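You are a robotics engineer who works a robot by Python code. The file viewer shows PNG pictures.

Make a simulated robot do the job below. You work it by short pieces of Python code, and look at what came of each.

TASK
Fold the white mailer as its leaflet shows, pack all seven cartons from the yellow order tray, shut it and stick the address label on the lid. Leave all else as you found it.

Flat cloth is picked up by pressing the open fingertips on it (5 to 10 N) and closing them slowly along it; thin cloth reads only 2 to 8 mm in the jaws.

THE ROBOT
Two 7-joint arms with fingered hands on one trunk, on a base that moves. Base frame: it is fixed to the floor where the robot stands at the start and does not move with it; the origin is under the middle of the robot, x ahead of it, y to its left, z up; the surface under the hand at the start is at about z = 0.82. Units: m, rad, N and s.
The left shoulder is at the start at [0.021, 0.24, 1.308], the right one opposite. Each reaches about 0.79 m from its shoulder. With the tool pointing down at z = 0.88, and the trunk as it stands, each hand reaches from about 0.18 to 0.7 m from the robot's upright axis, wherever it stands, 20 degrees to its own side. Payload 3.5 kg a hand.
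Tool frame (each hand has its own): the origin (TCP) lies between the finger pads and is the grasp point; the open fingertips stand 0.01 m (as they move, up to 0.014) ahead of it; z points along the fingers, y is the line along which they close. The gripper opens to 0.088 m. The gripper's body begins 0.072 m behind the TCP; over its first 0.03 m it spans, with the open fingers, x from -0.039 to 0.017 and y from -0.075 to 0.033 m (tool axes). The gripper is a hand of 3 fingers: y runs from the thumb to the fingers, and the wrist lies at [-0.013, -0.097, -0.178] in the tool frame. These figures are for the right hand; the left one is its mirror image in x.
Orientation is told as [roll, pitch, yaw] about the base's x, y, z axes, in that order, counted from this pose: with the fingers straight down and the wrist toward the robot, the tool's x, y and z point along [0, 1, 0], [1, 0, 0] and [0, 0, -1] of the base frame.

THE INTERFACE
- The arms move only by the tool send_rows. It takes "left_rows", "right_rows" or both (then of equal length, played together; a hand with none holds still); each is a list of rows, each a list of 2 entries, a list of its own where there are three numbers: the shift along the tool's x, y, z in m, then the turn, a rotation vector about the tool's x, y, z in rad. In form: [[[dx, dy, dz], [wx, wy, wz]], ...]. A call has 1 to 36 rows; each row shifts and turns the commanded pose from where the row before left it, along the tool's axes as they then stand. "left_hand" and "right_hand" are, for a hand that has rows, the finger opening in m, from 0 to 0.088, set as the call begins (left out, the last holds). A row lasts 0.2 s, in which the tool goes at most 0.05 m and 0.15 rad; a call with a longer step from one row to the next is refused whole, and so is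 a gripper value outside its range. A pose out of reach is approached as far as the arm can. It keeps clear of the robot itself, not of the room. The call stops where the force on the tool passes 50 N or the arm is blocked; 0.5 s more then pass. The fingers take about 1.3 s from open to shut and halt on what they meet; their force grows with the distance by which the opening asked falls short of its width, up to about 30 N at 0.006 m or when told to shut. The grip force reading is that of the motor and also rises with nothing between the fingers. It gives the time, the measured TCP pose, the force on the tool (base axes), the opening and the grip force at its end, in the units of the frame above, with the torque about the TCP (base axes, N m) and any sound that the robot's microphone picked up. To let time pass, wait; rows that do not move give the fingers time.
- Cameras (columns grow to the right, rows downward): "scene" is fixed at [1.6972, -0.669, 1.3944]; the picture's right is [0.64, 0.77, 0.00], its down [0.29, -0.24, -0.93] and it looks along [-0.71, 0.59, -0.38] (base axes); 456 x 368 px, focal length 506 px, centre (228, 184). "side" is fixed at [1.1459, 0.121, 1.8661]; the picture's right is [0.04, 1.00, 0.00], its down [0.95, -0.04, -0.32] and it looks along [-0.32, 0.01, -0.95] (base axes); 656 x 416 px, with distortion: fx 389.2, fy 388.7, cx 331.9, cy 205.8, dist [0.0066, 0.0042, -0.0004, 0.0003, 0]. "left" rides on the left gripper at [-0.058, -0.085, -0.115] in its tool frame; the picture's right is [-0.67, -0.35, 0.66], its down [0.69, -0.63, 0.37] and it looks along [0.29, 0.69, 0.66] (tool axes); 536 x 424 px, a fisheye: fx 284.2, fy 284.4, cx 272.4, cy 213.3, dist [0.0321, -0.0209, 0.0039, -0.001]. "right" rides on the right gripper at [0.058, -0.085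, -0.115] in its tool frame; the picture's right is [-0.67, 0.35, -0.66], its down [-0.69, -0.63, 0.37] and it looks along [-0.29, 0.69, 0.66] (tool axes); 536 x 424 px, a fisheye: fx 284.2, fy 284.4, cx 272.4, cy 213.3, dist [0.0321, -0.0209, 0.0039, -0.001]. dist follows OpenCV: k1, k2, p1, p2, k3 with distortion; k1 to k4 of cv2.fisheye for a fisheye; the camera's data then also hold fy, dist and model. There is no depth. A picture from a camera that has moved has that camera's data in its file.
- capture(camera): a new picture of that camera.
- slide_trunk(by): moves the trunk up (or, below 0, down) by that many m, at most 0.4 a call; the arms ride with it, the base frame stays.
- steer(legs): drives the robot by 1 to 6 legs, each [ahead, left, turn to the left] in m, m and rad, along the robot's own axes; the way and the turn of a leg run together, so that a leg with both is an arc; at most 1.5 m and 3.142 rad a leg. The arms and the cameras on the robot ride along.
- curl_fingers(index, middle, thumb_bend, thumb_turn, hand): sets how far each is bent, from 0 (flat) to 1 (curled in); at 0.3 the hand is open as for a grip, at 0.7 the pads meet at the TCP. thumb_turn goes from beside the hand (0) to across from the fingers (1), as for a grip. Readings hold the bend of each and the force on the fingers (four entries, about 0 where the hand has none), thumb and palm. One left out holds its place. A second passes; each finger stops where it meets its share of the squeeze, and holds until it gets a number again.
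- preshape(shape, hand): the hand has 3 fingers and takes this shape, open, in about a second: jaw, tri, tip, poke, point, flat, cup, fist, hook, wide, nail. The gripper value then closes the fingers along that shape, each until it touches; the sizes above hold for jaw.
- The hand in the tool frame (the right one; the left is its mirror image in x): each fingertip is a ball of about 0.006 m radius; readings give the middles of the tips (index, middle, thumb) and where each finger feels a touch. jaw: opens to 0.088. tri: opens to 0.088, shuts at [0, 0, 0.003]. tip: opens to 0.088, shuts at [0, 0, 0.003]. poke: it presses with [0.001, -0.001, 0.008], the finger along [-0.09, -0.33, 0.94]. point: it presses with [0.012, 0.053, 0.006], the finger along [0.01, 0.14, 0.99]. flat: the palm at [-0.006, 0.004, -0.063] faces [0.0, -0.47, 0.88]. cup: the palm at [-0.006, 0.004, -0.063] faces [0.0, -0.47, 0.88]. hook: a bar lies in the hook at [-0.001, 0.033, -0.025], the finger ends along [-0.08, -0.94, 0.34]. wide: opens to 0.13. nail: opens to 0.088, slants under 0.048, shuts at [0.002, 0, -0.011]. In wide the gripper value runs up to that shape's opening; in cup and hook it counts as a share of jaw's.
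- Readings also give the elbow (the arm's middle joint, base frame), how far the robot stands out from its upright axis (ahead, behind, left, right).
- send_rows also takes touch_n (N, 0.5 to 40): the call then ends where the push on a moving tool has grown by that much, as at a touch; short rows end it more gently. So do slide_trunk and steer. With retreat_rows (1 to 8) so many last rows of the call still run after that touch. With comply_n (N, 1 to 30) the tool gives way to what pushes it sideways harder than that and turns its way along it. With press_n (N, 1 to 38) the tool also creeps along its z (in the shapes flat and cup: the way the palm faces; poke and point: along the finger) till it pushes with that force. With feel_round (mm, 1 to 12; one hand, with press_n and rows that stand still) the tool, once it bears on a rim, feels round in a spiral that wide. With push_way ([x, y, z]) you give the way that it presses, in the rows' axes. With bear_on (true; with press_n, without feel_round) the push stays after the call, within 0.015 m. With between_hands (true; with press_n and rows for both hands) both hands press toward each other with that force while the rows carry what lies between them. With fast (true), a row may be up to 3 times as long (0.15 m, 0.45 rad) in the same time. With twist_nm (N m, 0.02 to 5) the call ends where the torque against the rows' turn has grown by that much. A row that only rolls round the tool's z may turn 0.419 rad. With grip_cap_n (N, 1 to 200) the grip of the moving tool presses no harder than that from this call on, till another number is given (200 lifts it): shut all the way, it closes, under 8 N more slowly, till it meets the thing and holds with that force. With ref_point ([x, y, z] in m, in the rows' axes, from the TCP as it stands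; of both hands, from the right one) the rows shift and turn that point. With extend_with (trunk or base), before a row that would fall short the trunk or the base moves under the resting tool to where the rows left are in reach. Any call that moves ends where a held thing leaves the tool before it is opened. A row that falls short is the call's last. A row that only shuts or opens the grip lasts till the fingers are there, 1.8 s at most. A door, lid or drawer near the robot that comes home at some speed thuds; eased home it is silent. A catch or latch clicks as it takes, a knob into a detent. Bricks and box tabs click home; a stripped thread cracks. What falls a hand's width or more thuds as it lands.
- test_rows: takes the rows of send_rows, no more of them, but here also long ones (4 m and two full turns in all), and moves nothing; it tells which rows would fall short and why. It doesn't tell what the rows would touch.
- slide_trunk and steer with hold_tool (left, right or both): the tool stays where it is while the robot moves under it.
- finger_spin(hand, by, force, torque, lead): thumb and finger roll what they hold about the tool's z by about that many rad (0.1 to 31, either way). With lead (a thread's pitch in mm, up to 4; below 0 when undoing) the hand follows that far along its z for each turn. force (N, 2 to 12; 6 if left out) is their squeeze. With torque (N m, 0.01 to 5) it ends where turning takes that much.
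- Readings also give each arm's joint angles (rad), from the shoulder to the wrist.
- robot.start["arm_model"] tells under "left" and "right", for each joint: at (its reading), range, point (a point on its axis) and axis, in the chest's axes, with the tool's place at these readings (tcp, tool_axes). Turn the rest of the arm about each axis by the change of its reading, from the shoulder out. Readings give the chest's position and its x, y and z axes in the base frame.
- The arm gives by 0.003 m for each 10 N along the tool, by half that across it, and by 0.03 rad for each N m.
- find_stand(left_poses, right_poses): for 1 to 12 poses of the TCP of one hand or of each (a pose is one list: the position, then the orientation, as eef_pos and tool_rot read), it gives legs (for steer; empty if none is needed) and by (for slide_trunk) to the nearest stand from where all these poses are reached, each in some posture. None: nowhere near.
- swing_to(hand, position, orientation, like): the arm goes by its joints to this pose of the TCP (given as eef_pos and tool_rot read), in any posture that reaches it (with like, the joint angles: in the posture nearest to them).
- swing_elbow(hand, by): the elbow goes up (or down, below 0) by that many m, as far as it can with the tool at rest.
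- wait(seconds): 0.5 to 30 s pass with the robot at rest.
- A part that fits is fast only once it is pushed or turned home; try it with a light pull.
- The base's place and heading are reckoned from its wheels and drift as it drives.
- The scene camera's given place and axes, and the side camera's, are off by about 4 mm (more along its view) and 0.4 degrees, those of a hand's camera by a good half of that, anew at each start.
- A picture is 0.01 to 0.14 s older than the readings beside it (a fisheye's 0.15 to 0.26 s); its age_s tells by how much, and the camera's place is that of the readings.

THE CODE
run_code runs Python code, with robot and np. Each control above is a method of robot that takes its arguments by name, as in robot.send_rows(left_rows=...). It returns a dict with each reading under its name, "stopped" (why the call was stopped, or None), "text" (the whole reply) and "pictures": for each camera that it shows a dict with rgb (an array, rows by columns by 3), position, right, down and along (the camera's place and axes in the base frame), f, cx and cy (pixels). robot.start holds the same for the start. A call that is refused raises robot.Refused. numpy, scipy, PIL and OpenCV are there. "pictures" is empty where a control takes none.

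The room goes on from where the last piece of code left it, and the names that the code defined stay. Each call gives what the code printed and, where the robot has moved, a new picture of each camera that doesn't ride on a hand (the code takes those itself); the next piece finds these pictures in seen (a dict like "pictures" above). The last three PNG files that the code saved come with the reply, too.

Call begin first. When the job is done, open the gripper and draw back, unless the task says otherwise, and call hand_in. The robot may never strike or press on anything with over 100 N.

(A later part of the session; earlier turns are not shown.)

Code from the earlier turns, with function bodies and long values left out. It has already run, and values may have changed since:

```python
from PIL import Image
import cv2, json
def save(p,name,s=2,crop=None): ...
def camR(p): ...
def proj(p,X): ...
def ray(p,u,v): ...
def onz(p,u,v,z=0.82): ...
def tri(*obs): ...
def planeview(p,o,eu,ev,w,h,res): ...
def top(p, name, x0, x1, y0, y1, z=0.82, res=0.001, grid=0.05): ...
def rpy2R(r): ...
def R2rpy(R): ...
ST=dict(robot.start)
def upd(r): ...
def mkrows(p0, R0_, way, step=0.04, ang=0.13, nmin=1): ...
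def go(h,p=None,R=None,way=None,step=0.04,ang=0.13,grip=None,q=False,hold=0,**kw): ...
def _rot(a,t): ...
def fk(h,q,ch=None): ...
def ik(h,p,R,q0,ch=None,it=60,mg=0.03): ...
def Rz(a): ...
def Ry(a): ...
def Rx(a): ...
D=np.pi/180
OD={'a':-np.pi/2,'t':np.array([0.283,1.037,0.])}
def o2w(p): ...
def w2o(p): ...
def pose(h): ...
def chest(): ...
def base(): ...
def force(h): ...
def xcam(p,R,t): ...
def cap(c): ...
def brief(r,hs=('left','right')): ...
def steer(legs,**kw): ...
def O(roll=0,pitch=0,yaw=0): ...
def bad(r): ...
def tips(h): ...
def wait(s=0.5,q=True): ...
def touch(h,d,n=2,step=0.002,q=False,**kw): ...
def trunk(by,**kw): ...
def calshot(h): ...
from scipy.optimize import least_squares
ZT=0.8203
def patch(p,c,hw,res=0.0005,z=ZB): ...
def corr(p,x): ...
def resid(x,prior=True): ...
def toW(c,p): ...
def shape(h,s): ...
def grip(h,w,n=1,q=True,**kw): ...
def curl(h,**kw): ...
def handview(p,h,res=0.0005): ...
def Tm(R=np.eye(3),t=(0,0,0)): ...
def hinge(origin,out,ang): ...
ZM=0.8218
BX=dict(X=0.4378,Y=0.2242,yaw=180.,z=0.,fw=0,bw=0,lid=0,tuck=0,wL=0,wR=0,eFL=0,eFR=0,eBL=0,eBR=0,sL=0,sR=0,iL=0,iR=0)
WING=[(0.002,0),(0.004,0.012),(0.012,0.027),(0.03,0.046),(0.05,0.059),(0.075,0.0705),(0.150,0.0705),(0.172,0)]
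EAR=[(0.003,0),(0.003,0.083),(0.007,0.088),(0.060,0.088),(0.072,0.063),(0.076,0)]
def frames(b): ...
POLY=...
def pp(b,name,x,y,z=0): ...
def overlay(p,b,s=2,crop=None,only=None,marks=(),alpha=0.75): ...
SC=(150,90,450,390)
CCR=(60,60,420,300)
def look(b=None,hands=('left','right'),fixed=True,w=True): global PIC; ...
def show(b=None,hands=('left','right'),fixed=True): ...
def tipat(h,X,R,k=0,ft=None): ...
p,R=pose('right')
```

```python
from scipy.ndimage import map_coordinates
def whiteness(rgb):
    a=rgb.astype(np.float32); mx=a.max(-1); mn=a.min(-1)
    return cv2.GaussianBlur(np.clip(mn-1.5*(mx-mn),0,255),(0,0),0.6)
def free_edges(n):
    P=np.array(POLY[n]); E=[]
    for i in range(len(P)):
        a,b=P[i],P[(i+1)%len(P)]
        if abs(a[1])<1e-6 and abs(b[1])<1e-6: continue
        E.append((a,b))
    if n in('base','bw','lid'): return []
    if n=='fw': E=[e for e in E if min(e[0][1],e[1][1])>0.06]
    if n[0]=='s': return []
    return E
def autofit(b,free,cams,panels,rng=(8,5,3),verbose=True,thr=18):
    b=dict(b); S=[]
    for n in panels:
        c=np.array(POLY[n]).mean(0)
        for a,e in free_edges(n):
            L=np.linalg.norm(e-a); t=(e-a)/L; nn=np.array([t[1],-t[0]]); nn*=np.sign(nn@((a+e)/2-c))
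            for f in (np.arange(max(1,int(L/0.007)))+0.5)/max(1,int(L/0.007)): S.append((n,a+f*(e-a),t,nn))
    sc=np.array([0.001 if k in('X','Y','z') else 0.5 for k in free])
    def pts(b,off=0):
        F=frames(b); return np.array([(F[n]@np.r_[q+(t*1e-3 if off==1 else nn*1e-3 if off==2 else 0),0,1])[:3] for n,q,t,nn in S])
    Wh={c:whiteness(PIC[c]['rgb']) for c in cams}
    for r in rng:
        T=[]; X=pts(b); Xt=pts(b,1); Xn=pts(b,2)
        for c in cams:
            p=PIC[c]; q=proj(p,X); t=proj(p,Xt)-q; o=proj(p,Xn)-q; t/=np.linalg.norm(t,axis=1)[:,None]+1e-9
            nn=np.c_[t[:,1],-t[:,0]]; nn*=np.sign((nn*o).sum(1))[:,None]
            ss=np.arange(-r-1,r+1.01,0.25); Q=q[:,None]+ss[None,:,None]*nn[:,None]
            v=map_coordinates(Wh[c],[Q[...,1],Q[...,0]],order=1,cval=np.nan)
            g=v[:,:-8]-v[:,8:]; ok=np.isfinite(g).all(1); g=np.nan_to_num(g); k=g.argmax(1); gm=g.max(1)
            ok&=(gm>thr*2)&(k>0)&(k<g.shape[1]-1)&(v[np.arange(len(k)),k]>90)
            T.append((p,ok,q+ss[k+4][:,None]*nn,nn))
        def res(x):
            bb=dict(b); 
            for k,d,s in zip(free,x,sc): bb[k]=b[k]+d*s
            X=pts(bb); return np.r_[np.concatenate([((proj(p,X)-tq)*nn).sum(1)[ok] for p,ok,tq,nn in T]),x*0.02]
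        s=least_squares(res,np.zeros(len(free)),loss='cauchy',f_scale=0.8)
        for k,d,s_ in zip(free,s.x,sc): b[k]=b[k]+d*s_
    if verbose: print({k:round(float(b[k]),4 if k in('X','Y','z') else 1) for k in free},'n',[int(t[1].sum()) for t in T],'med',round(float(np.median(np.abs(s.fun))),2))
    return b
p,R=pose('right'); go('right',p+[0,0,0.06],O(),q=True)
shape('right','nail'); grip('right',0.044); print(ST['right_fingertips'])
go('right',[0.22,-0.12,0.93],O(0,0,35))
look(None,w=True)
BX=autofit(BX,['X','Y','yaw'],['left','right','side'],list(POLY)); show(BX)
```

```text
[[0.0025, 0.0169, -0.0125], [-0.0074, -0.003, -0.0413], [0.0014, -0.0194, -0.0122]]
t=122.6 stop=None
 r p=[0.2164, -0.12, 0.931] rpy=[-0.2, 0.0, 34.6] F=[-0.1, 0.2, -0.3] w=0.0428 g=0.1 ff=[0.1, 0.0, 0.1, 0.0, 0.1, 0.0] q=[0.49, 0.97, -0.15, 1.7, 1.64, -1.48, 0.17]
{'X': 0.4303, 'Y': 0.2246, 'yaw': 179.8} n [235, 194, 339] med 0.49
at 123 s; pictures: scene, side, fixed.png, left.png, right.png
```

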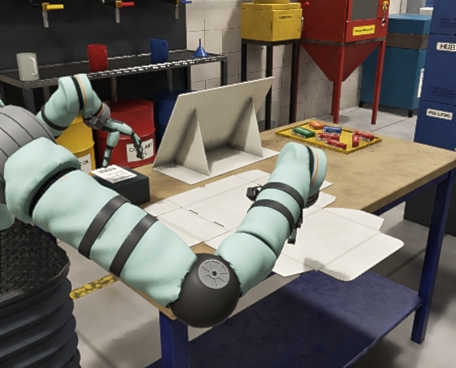

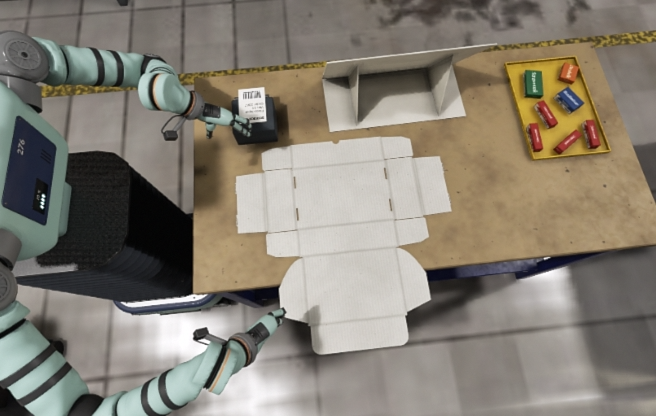

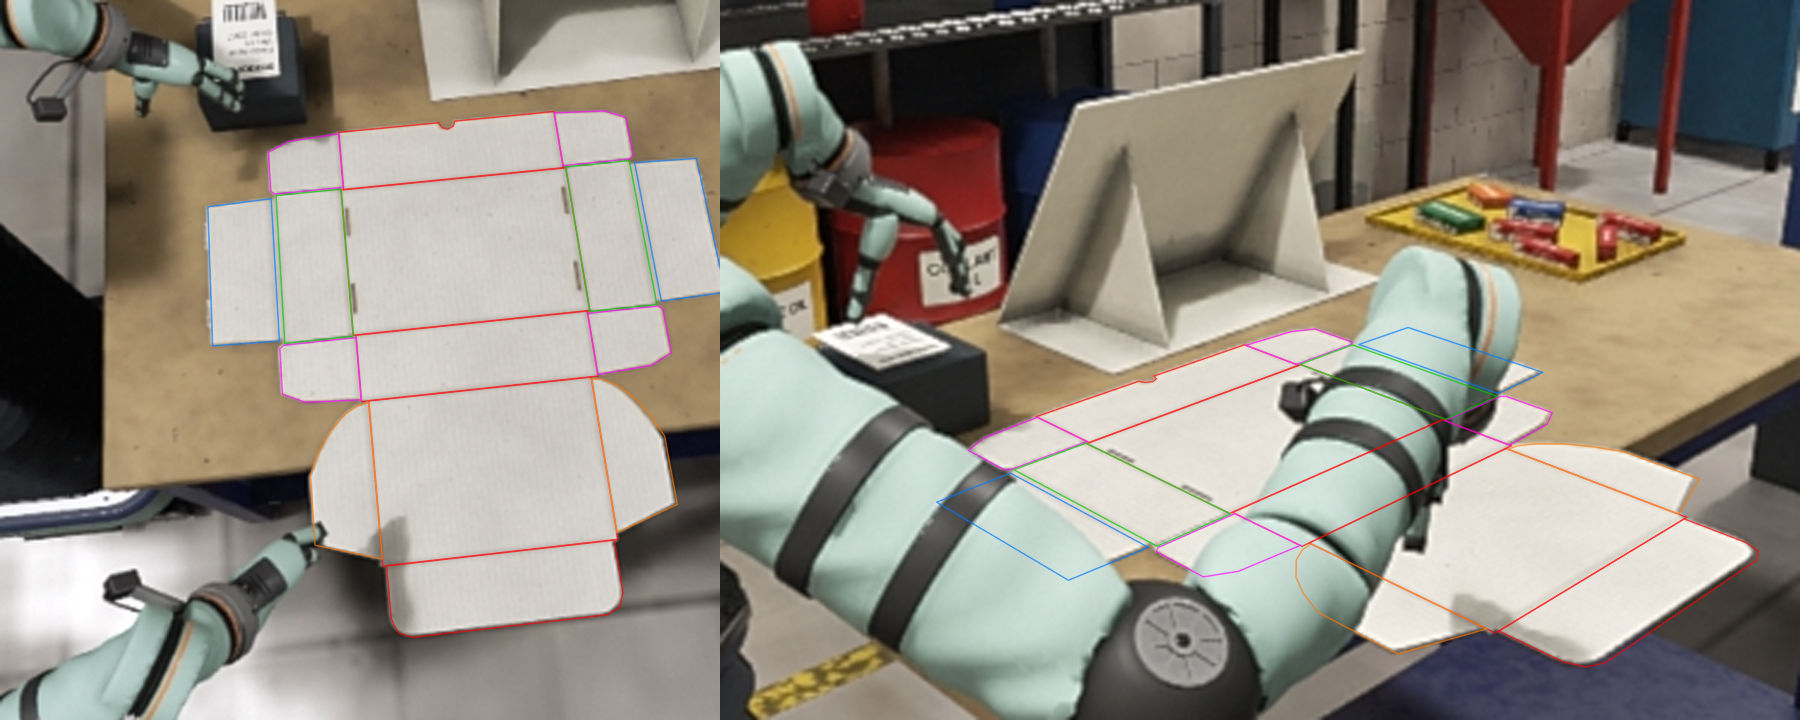

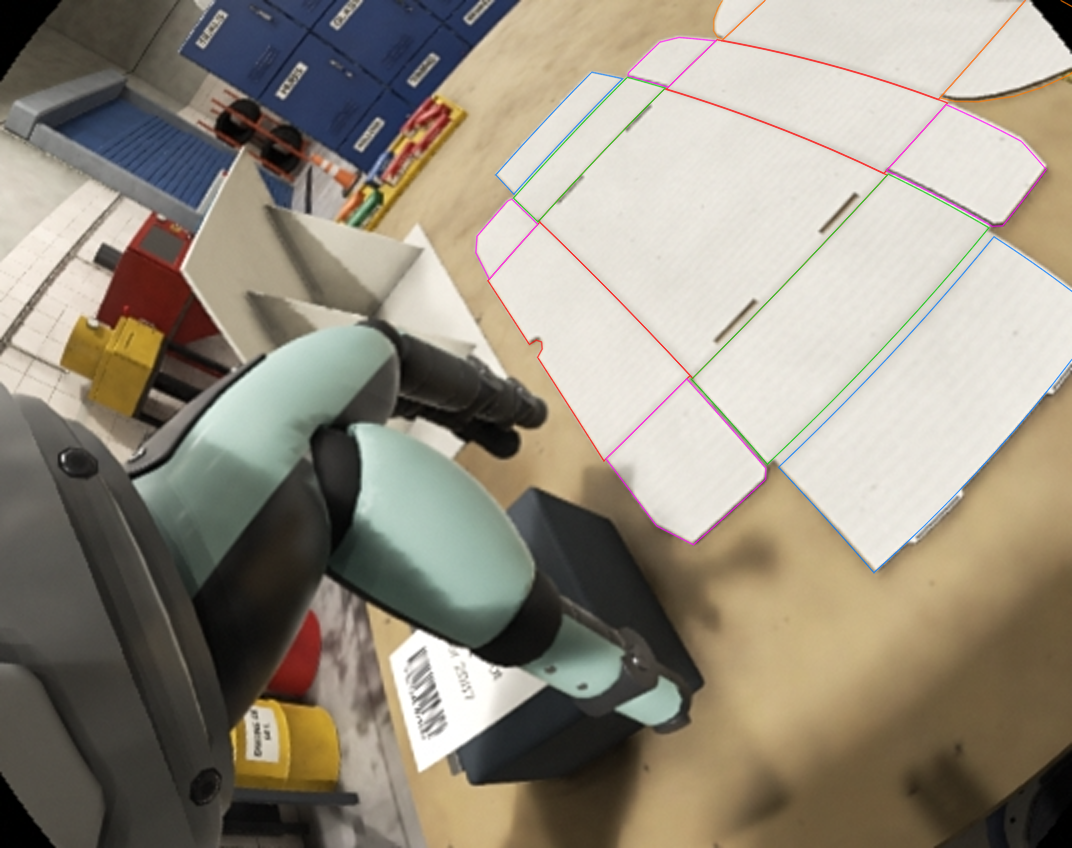

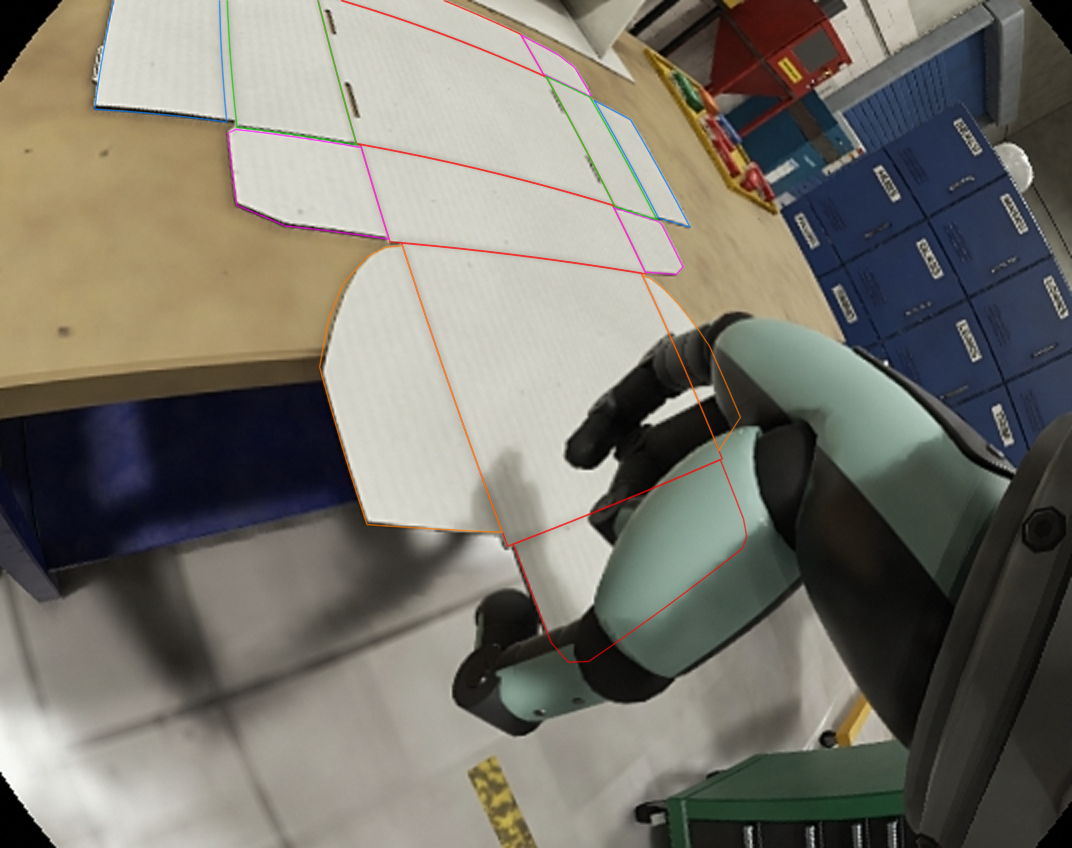

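```python
def brief(r,hs=('left','right')):
    s='t=%.1f stop=%s'%(r.get('time_s',0),(r.get('stopped') or 'None')[:90])
    for h in hs:
        p,R=pose(h)
        s+='\n %s p=%s rpy=%s F=%s w=%.4f g=%.1f ff=%s q=%s el=%s'%(h[0],np.round(p,4).tolist(),np.round(R2rpy(R)/D,1).tolist(),np.round(force(h),1).tolist(),ST[h+'_gripper_width'],ST[h+'_grasp_force'],np.round(ST[h+'_finger forces'],1).tolist(),np.round(ST[h+'_joint angles'],2).tolist(),np.round(o2w(ST[h+'_elbow']),2).tolist())
    known=('time_s','left_','right_','trunk travel','robot x','stands out','chest ','left joints allow','right joints allow','stopped in row')
    ex=[t for t in r['text'].split('\n') if t.strip() and not t.startswith(known)]
    if ex: s+='\n  | '+' | '.join(ex)
    print(s)
def test(h,way,h2way=None):
    p0,Rc=pose(h); rows=mkrows(p0,Rc,[(w[0],w[1],1) for w in way])
    r=robot.test_rows(**{h+'_rows':rows}); print(h,r['text'][:700]); return r
def spheres(h,p,R,ft=None):
    m=np.array([1 if h=='right' else -1,1,1.])
    S=[('wrist',(-0.013,-0.097,-0.178),0.046),('ring',(-0.012,-0.062,-0.135),0.04),('palm',(-0.004,-0.03,-0.098),0.026),('palm2',(-0.003,0.0,-0.08),0.021),
       ('kn',(0.006,0.026,-0.064),0.012),('kn',(-0.01,0.026,-0.064),0.012),('thb',(0.002,-0.02,-0.06),0.02),('cam',(0.06,-0.088,-0.12),0.024),('brk',(0.035,-0.08,-0.135),0.015)]
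    S=[(n,np.array(c)*m,r) for n,c,r in S]
    ft=np.array(ST[h+'_fingertips'] if ft is None else ft)
    for k,(n,b0) in enumerate([('idx',(0.006,0.028,-0.064)),('mid',(-0.009,0.028,-0.064)),('thm',(0.002,-0.02,-0.06))]):
        b0=np.array(b0)*m; d=ft[k]-b0; L=np.linalg.norm(d); Lf=0.076 if k<2 else 0.07
        bul=np.sqrt(max(Lf**2-L**2,0))*0.4; nn=np.array([0,d[2],-d[1]]); nn/=np.linalg.norm(nn); nn*=(1 if k<2 else -1)
        for f in(0.25,0.5,0.75): S.append((n,b0+f*d+nn*bul*4*f*(1-f),0.008))
        S.append((n+'T',ft[k],0.006))
    return [(n,p+R@c,r) for n,c,r in S]
def dbox(c,lo,hi):
    d=np.maximum(np.array(lo)-c,c-np.array(hi)); return np.linalg.norm(np.maximum(d,0))+min(d.max(),0)
OBST={'table':([0.003,-0.01,0.70],[1.3,0.67,ZT]),'disp':([0.135,0.41,ZT],[0.26,0.575,0.91]),'stand':([0.405,0.42,ZT],[0.84,0.64,1.095])}
def dpanel(F,n,c):
    q=np.linalg.inv(F[n])@np.r_[c,1]
    d=-cv2.pointPolygonTest((np.array(POLY[n])*1000).astype(np.float32),(float(q[0]*1000),float(q[1]*1000)),True)/1000
    return np.hypot(max(d,0),q[2])-0.0015
def clear(h,p,R,b=None,ft=None,lim=0.008,other=None,skip=()):
    out={}; F=frames(b) if b else None
    for n,c,r in spheres(h,p,R,ft):
        if n in skip: continue
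        ds={k:dbox(c,*v)-r for k,v in OBST.items()}
        if F: ds.update({k:dpanel(F,k,c)-r for k in POLY})
        if other is not None: ds['other']=min(np.linalg.norm(c-c2)-r-r2 for _,c2,r2 in other)-0.015
        for k,d in ds.items():
            if d<lim: out[n+'/'+k]=min(out.get(n+'/'+k,1e9),round(float(d)*1000))
    return out
shape('right','flat'); print(ST['right_fingertips'],ST['right_bend'])
def bwpath(ths):
    W_=[]
    for th in ths:
        b=dict(BX,bw=th); r_=np.interp(th,[0,15,45,80,130],[0.205,0.19,0.12,0.085,0.075]); R=O(0,np.interp(th,[0,15,60,90,130],[-50,-50,-22,-12,0]),np.interp(th,[0,60,130],[45,50,60]))
        X=pp(b,'bw',0.09,r_,-0.007); W_.append((tipat('right',X,R,(0,1)),R,b))
    return W_
for p,R,b in bwpath([-4,0,10,20,30,45,60,75,90,110,130]): print(b['bw'],np.round(p,3),clear('right',p,R,b))
W_=bwpath([-4,0,10,20,30,45,60,75,90,110,130])
pre=W_[0][0]+[-0.06,-0.06,-0.005]
test('right',[(pre+[0,0,0.1],W_[0][1]),(pre,W_[0][1])]+W_)
```

```text
[[0.0085, 0.0795, -0.0204], [-0.0087, 0.0869, -0.0134], [0.0437, 0.0428, -0.0381]] [0.02, 0.02, 0.34, 0.23]
-4 [ 0.311 -0.1    0.726] {'kn/wR': 6, 'kn/lid': 6, 'kn/tuck': 6, 'idx/lid': -9, 'idx/wR': -6, 'idxT/lid': 0, 'mid/lid': -1, 'mid/tuck': 6, 'mid/wR': 5, 'midT/lid': -1}
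0 [ 0.311 -0.101  0.74 ] {'idx/lid': -9, 'idx/wR': -6, 'idxT/lid': 0, 'mid/lid': 0, 'mid/wR': 8, 'midT/lid': -1}
10 [ 0.311 -0.089  0.774] {'idx/lid': -7, 'idx/wR': -4, 'idxT/lid': 0, 'mid/lid': 3, 'midT/lid': -1}
20 [ 0.309 -0.069  0.804] {'idx/lid': -6, 'idx/wR': -2, 'idxT/lid': -1, 'mid/lid': 5, 'midT/lid': 0}
30 [ 0.304 -0.043  0.826] {'idx/lid': -6, 'idx/wR': -1, 'idxT/lid': -2, 'mid/lid': 6, 'midT/lid': 1}
45 [ 0.299 -0.004  0.844] {'idx/lid': -5, 'idx/wR': 2, 'idxT/lid': -3, 'mid/lid': 8, 'midT/lid': 2, 'thmT/wR': 5}
60 [0.294 0.02  0.862] {'idx/lid': -4, 'idx/wR': 6, 'idxT/lid': -3, 'midT/lid': 2, 'thmT/wR': 3}
75 [0.294 0.044 0.866] {'idx/lid': 0, 'idxT/bw': 7, 'idxT/lid': -3, 'midT/bw': 6, 'midT/lid': 2, 'thmT/wR': 6}
90 [0.294 0.063 0.871] {'idx/lid': 4, 'idxT/bw': 2, 'idxT/lid': -2, 'midT/bw': 1, 'midT/lid': 1}
110 [0.296 0.085 0.873] {'idxT/bw': 1, 'idxT/lid': -1, 'midT/bw': 0, 'midT/lid': 0}
130 [0.298 0.104 0.867] {'idxT/bw': 1, 'idxT/lid': 1, 'midT/bw': -2, 'midT/lid': 1}
right right hand would fall short: row 2, 3, 4, 5 (row 2: the arm is stretched; short by 0.064 m and 0.0 rad; another posture of the arm reaches the last pose; with extend_with the robot looks for a place from which the rows are in reach)
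right fingertips at the last pose, as now bent (base frame): [[0.86, 0.048, 0.886], [0.863, 0.067, 0.879], [0.876, 0.0, 0.904]]
at 124 s; pictures: scene, side
```

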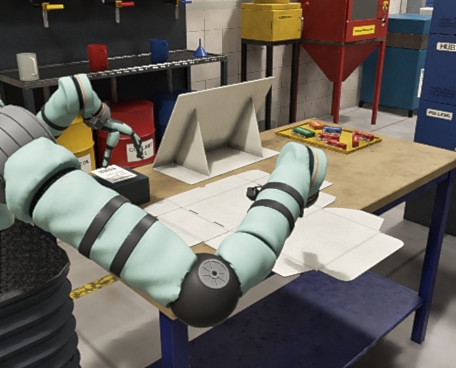

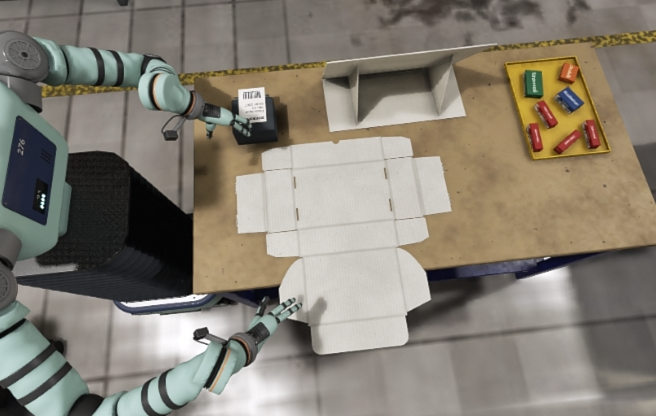

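```python
shape('right','jaw'); grip('right',0.012)
go('right',way=[([0.30,0.1,0.92],O()),([0.37,0.17,0.87],O(0,-12,0)),([0.37,0.17,0.842],O(0,-12,0))],q=True)
r=touch('right',[0,0,-0.02],step=0.002); print(tips('right'))
p,R=pose('right'); dn=lambda R:(R.T@[0,0,-1]).tolist()
r=go('right',p,R,hold=4,press_n=20,push_way=dn(R)); print(tips('right'))
p,_=pose('right')
r=go('right',p+[-0.03,0,0],None,step=0.005,press_n=20,push_way=dn(R)); print(tips('right'))
look(None,hands=('left',)); BX=autofit(BX,['X','Y','yaw'],['side'],list(POLY),rng=(14,8,3)); show(BX,hands=('left',))
```

```text
t=131.5 stop=stopped in row 4 (right hand): the force on the tool changed by as much as was asked; the 
 r p=[0.3707, 0.1686, 0.8359] rpy=[0.2, -11.7, -0.1] F=[-0.8, 0.3, -0.3] w=0.0121 g=0.1 ff=[0.0, 0.0, 0.1, 0.0, 0.0, 0.0] q=[1.02, 0.21, -0.74, 0.96, 0.41, -1.1, 1.23] el=[0.01, -0.02, 1.02]
[[0.38224153 0.17408765 0.83544322]
 [0.38322707 0.15948772 0.8349951 ]
 [0.35905712 0.16882541 0.83196012]]
t=133.0 stop=None
 r p=[0.3697, 0.1704, 0.8349] rpy=[0.2, -11.7, 0.0] F=[-5.4, -1.1, 22.2] w=0.0130 g=0.1 ff=[0.0, 0.0, 0.0, 0.0, 21.8, 0.1] q=[1.03, 0.2, -0.74, 0.92, 0.41, -1.07, 1.22] el=[0.01, -0.01, 1.02]
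[[0.38122942 0.1759135  0.83444861]
 [0.38224711 0.16131623 0.8339862 ]
 [0.35951324 0.16940753 0.83033766]]
t=134.7 stop=None
 r p=[0.3424, 0.1696, 0.8347] rpy=[0.6, -12.2, -0.2] F=[5.7, -0.3, 22.2] w=0.0136 g=0.2 ff=[0.1, 0.0, 0.1, 0.0, 22.5, 0.0] q=[0.93, 0.23, -0.73, 1.13, 0.38, -1.2, 1.28] el=[-0.01, -0.03, 1.0]
[[0.35394688 0.17508667 0.83439018]
 [0.35493191 0.16049031 0.83383706]
 [0.33378811 0.17123701 0.83244487]]
{'X': 0.4247, 'Y': 0.2258, 'yaw': 179.9} n [328] med 0.26
at 135 s; pictures: scene, side, fixed.png, left.png
```

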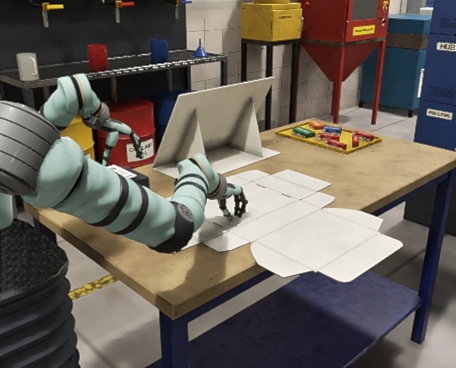

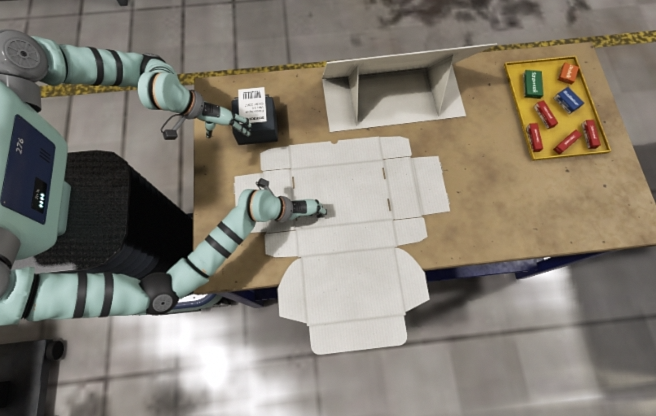

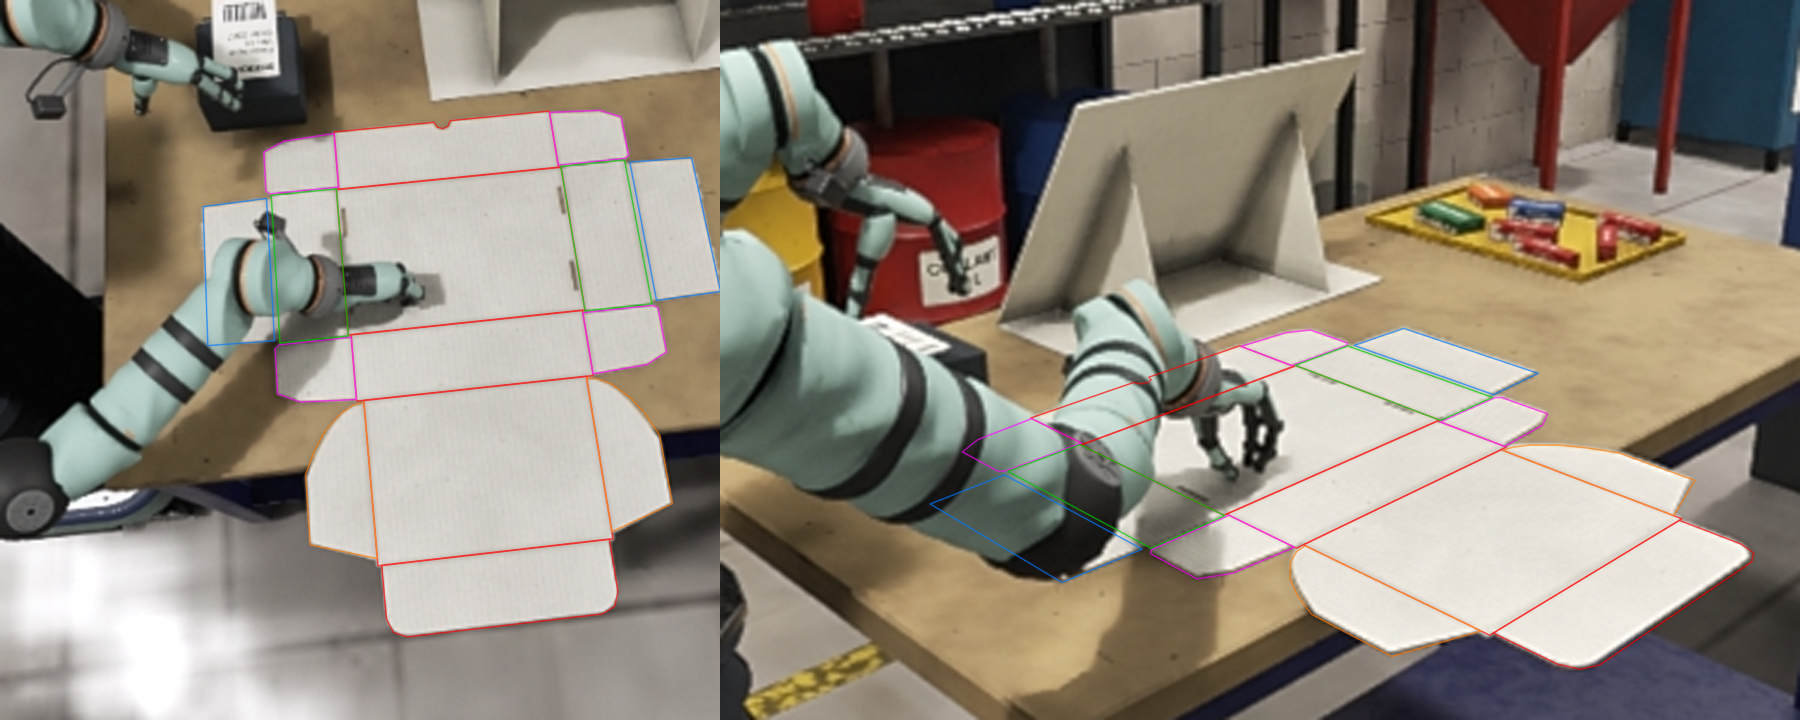

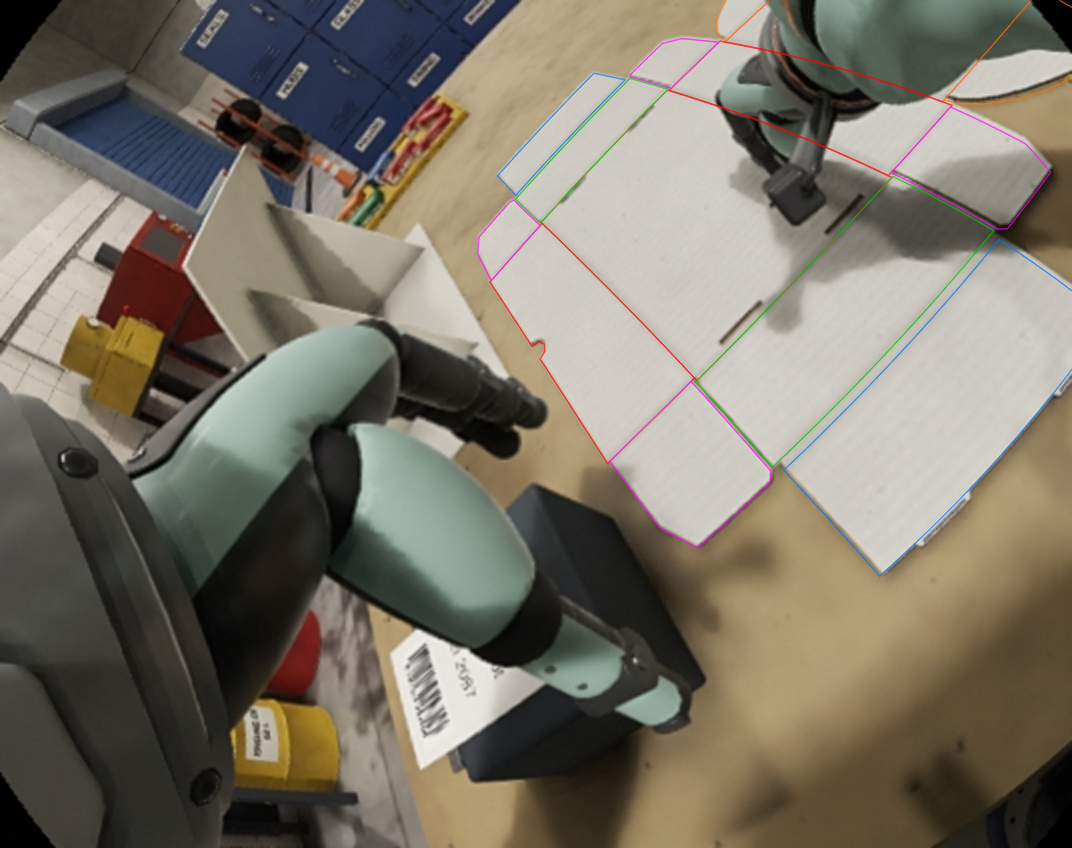

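```python
p,R=pose('right'); go('right',way=[(p+[0,0,0.05],O()),([0.24,-0.10,0.96],O(0,-10,25))],q=True)
steer([[0,-0.06,0]])
r=trunk(-0.08,hold_tool='both')
shape('right','flat')
def bwpath(ths):
    W_=[]
    for th in ths:
        b=dict(BX,bw=th); r_=np.interp(th,[0,15,45,80,130],[0.205,0.19,0.12,0.085,0.075]); R=O(0,np.interp(th,[0,15,60,90,130],[-50,-50,-22,-12,0]),np.interp(th,[0,60,130],[40,50,60]))
        X=pp(b,'bw',0.09,r_,-0.007); W_.append((tipat('right',X,R,(0,1)),R,b))
    return W_
W_=bwpath([-5,0,10,20,30,45,60,75,90,110,130])
pre=W_[0][0]+[-0.085,-0.075,0.0]
print(clear('right',pre+[0,0,0.06],W_[0][1],BX),clear('right',pre,W_[0][1],BX))
test('right',[(pre+[0,0,0.14],W_[0][1]),(pre,W_[0][1])]+W_)
test('left',[([0.285,0.285,0.9],O(0,5,-10)),([0.285,0.285,0.83],O(0,5,-10))])
```

```text
t=139.9 stop=None
 l p=[0.149, 0.2972, 0.9803] rpy=[0.6, -0.4, -0.2] F=[-0.7, -0.8, -0.1] w=0.0879 g=0.1 ff=[0.1, 0.0, 0.1, 0.0, 0.0, 0.0] q=[0.7, 0.52, -0.44, 2.24, 1.39, -2.53, 1.84] el=[-0.06, 0.51, 0.98]
 r p=[0.2369, -0.1621, 0.9512] rpy=[-0.2, -9.5, 25.2] F=[0.6, -0.3, 0.8] w=0.0118 g=0.0 ff=[0.0, 0.1, 0.0, 0.1, 0.0, 0.0] q=[0.48, 0.99, -0.19, 1.8, 1.43, -1.25, 0.35] el=[-0.13, -0.32, 1.04]
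base [-0.3024  0.1564 -0.0048] [0.583, 0.254, 0.423, 0.556]
t=141.8 stop=None
 l p=[0.1501, 0.2991, 0.9816] rpy=[0.3, -0.3, -0.3] F=[-0.6, -0.0, -0.4] w=0.0879 g=0.0 ff=[0.0, 0.0, 0.0, 0.1, 0.1, 0.1] q=[1.15, 0.85, -0.54, 2.35, 2.01, -2.68, 2.37] el=[0.03, 0.56, 1.02]
 r p=[0.2371, -0.1604, 0.951] rpy=[-0.3, -9.5, 25.3] F=[-0.3, -0.5, 0.1] w=0.0118 g=0.0 ff=[0.0, 0.1, 0.0, 0.0, 0.1, 0.0] q=[0.58, 1.2, -0.07, 1.96, 1.63, -1.38, 0.54] el=[-0.11, -0.35, 1.01]
chest [-0.268  0.156  1.102] [ 0.98  -0.002 -0.198] [-0.182, 0.272] [0.583, 0.254, 0.474, 0.582] elbows [0.0266 0.5579 1.0174] [-0.1103 -0.3504  1.0057]
{} {}
right every row is in reach
right fingertips at the last pose, as now bent (base frame): [[0.859, 0.042, 0.887], [0.862, 0.062, 0.883], [0.874, -0.001, 0.908]]
left every row is in reach
left fingertips at the last pose, as now bent (base frame): [[0.766, 0.049, 0.824], [0.752, 0.052, 0.823], [0.744, -0.048, 0.833]]
at 143 s; pictures: scene, side
```

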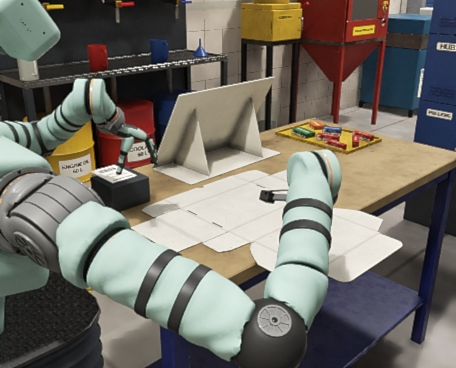

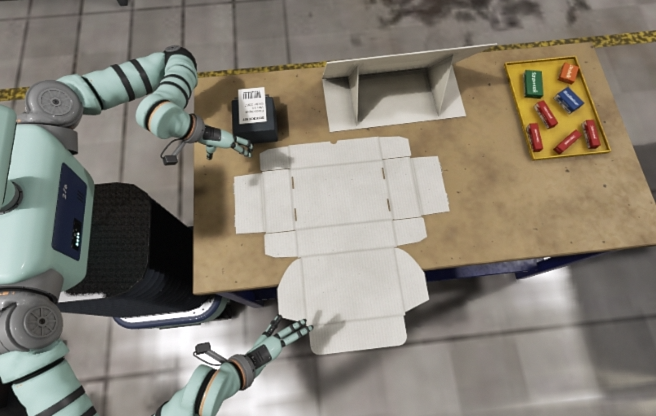

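```python
def reloc(panels=None,hands=('left','right'),rng=(12,8,4,3)):
    global BX
    panels=panels or list(POLY)
    look(None,hands=hands)
    a=autofit(BX,['X','Y','yaw'],['side'],panels,rng=(5,3)); b=autofit(BX,['X','Y','yaw'],list(hands),panels,rng=rng)
    da=(a['yaw']-b['yaw'])*D; t=np.array([a['X'],a['Y'],0])-Rz(da)@np.array([b['X'],b['Y'],0])
    OD['a']+=da; OD['t']=Rz(da)@OD['t']+t
    for h in hands: PIC[h]=xcam(PIC[h],Rz(da),t)
    BX=a; print('base',base())
reloc()
def dn(h): return (pose(h)[1].T@[0,0,-1]).tolist()
def hold(h,n=10):
    r=upd(robot.send_rows(**{h+'_rows':[[[0,0,0],[0,0,0]]]*4},press_n=n,push_way=dn(h),bear_on=True)); brief(r,(h,)); return r
go('left',way=[([0.30,0.285,0.9],O(0,2,-10)),([0.30,0.285,0.843],O(0,2,-10))],grip=0.04,q=True)
touch('left',[0,0,-0.02],q=True); hold('left',12)
W_=bwpath([-5,0,10,20,30,45,60,75,90,110,130])
pre=W_[0][0]+[-0.085,-0.075,0.0]
go('right',way=[(pre+[0,0,0.16],W_[0][1]),(pre,W_[0][1])])
look(BX)
```

```text
{'X': 0.4231, 'Y': 0.2257, 'yaw': 180.0} n [329] med 0.26
{'X': 0.4254, 'Y': 0.2255, 'yaw': 180.1} n [244, 235] med 0.52
base [-0.3048  0.1583 -0.0069]
t=148.9 stop=None
 l p=[0.3007, 0.2865, 0.8331] rpy=[-0.1, 1.3, -9.9] F=[1.1, 1.3, 12.0] w=0.0401 g=0.0 ff=[9.7, 3.0, 0.0, 0.1, 0.0, 0.0] q=[0.92, 0.51, -0.47, 1.64, 1.03, -1.76, 1.1] el=[0.01, 0.49, 0.92]
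t=152.0 stop=None
 r p=[0.2191, -0.1706, 0.7199] rpy=[-0.1, -50.0, 40.2] F=[-0.7, -0.1, -0.2] w=0.0803 g=0.0 ff=[0.0, 0.0, 0.1, 0.0, 0.1, 0.1] q=[0.24, 0.38, 0.35, 1.29, 2.26, -1.24, -1.32] el=[-0.19, -0.2, 0.82]
at 153 s; pictures: scene, side, fixed.png, left.png, right.png
```

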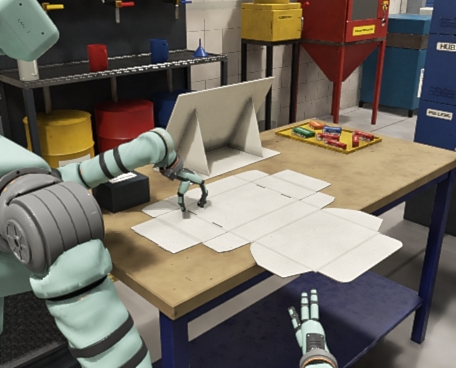

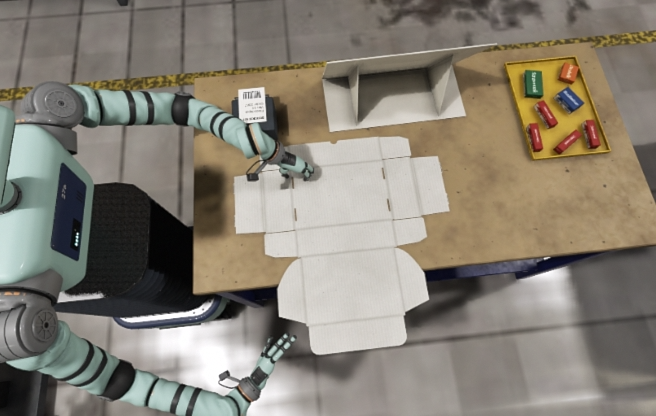

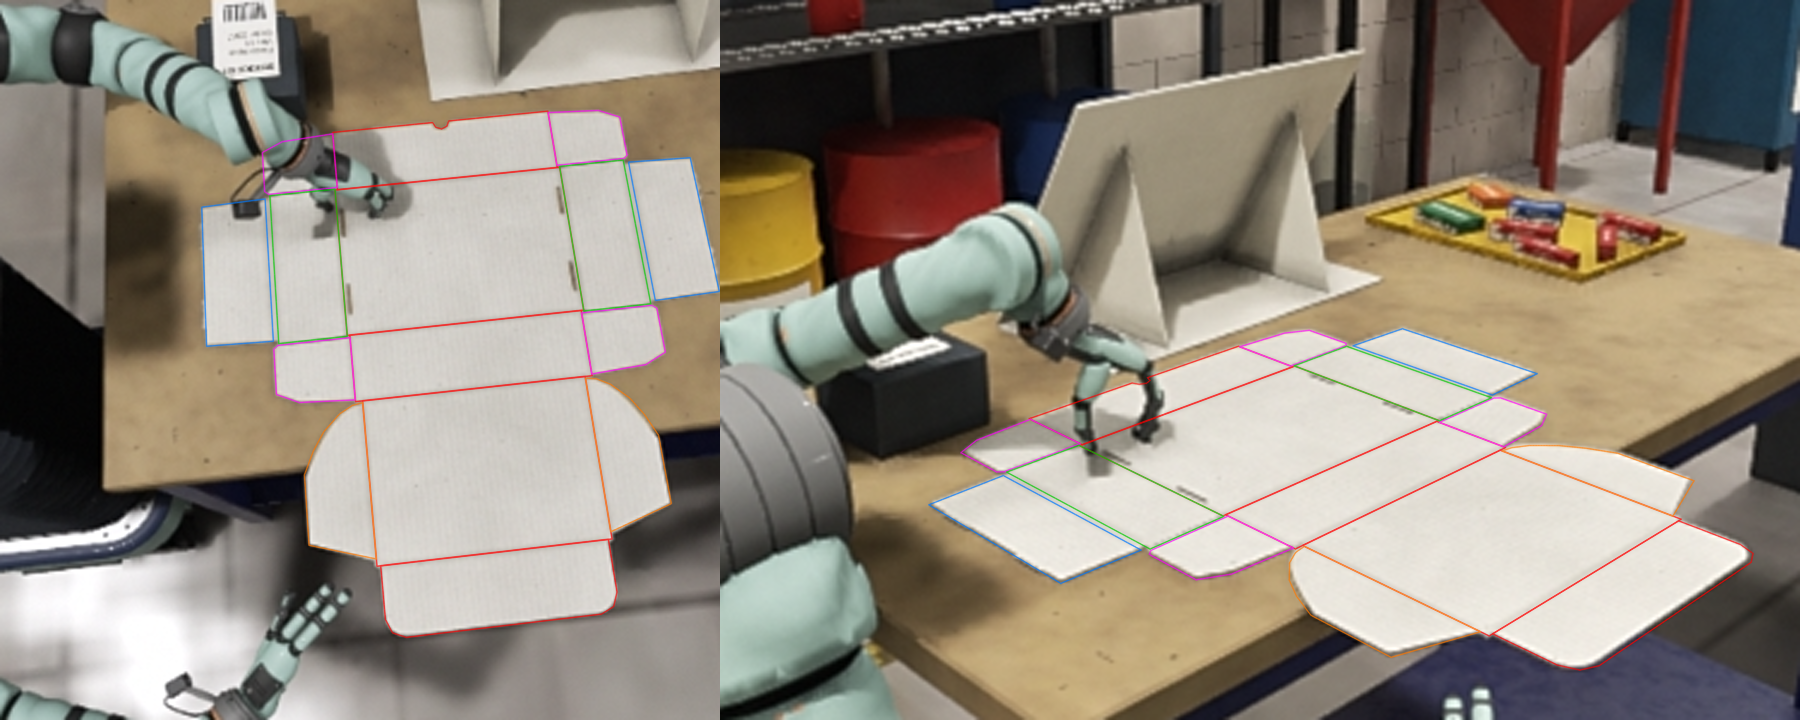

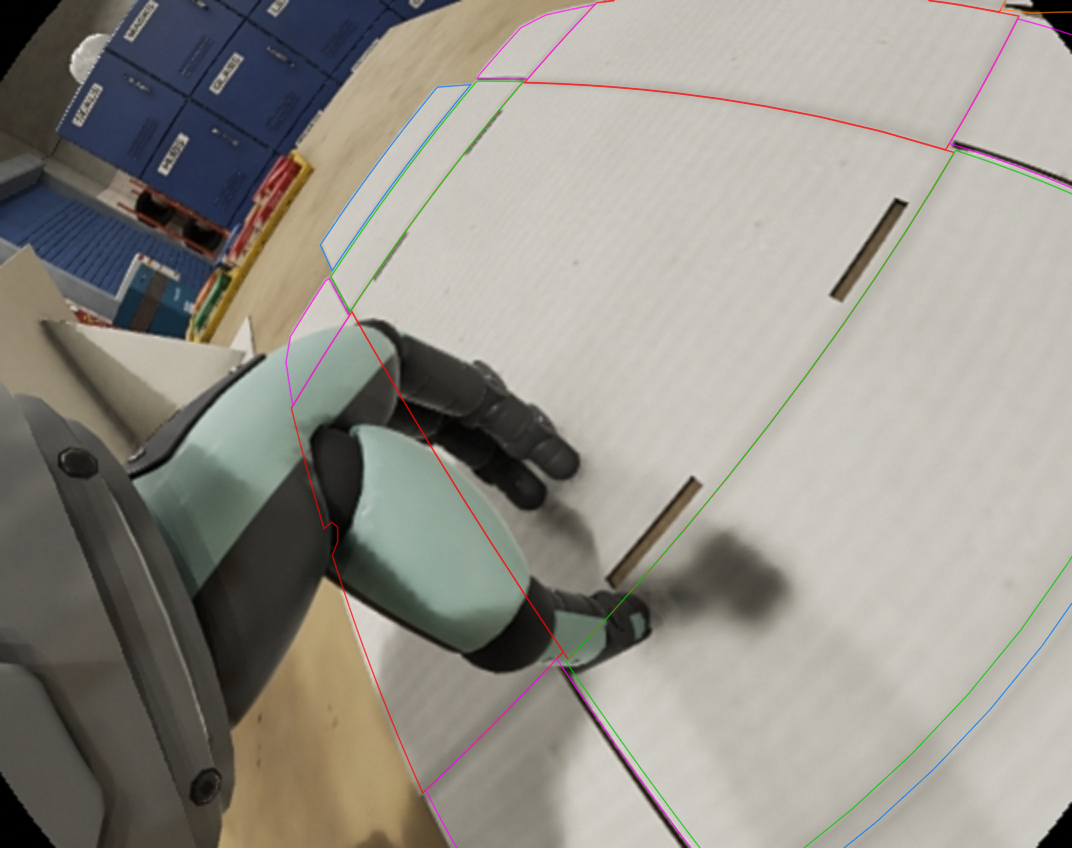

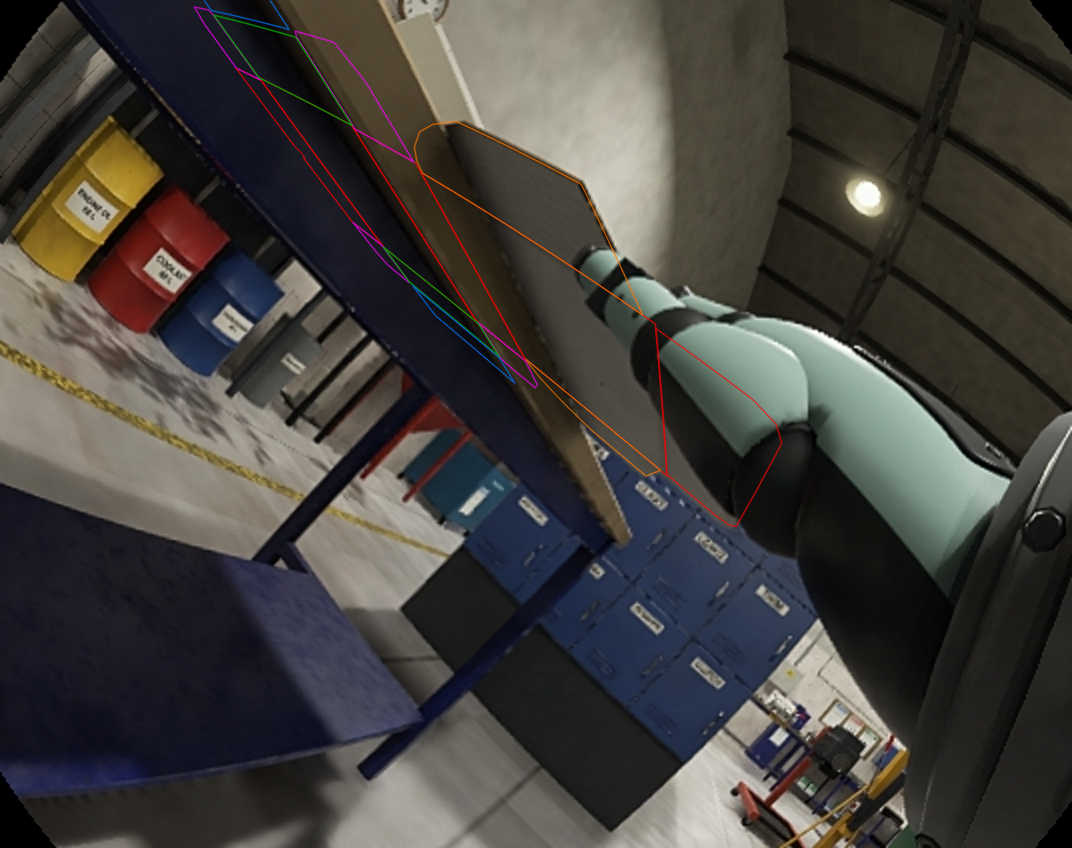

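```python
W_=bwpath([-5,0,10,20,30])
go('right',way=[w[:2] for w in W_[:1]],step=0.025)
go('right',way=[w[:2] for w in W_[1:]],step=0.012,hold=3)
brief(wait())
look(dict(BX,bw=30),w=False)
```

```text
t=154.1 stop=None
 r p=[0.302, -0.0964, 0.7221] rpy=[-0.1, -50.0, 40.2] F=[-0.3, -0.1, 0.2] w=0.0803 g=0.0 ff=[0.1, 0.0, 0.0, 0.0, 0.0, 0.0] q=[0.48, 0.29, 0.28, 1.11, 2.09, -1.1, -1.39] el=[-0.12, -0.16, 0.83]
t=157.4 stop=None
 r p=[0.2976, -0.0412, 0.8227] rpy=[0.1, -41.0, 44.3] F=[0.4, -1.3, -2.1] w=0.0001 g=0.0 ff=[1.6, 0.6, 0.0, 0.0, 0.0, 0.1] q=[0.47, 0.47, 0.02, 1.57, 1.7, -0.94, -0.71] el=[-0.11, -0.2, 0.85]
t=157.9 stop=None
 l p=[0.3013, 0.2862, 0.8348] rpy=[-0.2, 1.3, -9.8] F=[-1.2, 2.0, 11.7] w=0.0403 g=0.1 ff=[11.5, 0.1, 0.0, 0.0, 0.1, 0.0] q=[0.92, 0.51, -0.47, 1.64, 1.03, -1.77, 1.11] el=[0.01, 0.49, 0.92]
 r p=[0.2976, -0.0412, 0.8227] rpy=[0.1, -41.0, 44.4] F=[-0.1, -1.8, -1.7] w=0.0001 g=0.0 ff=[2.6, 0.0, 0.0, 0.0, 0.0, 0.0] q=[0.47, 0.47, 0.02, 1.57, 1.7, -0.94, -0.71] el=[-0.11, -0.2, 0.84]
at 158 s; pictures: scene, side, fixed.png, left.png, right.png
```

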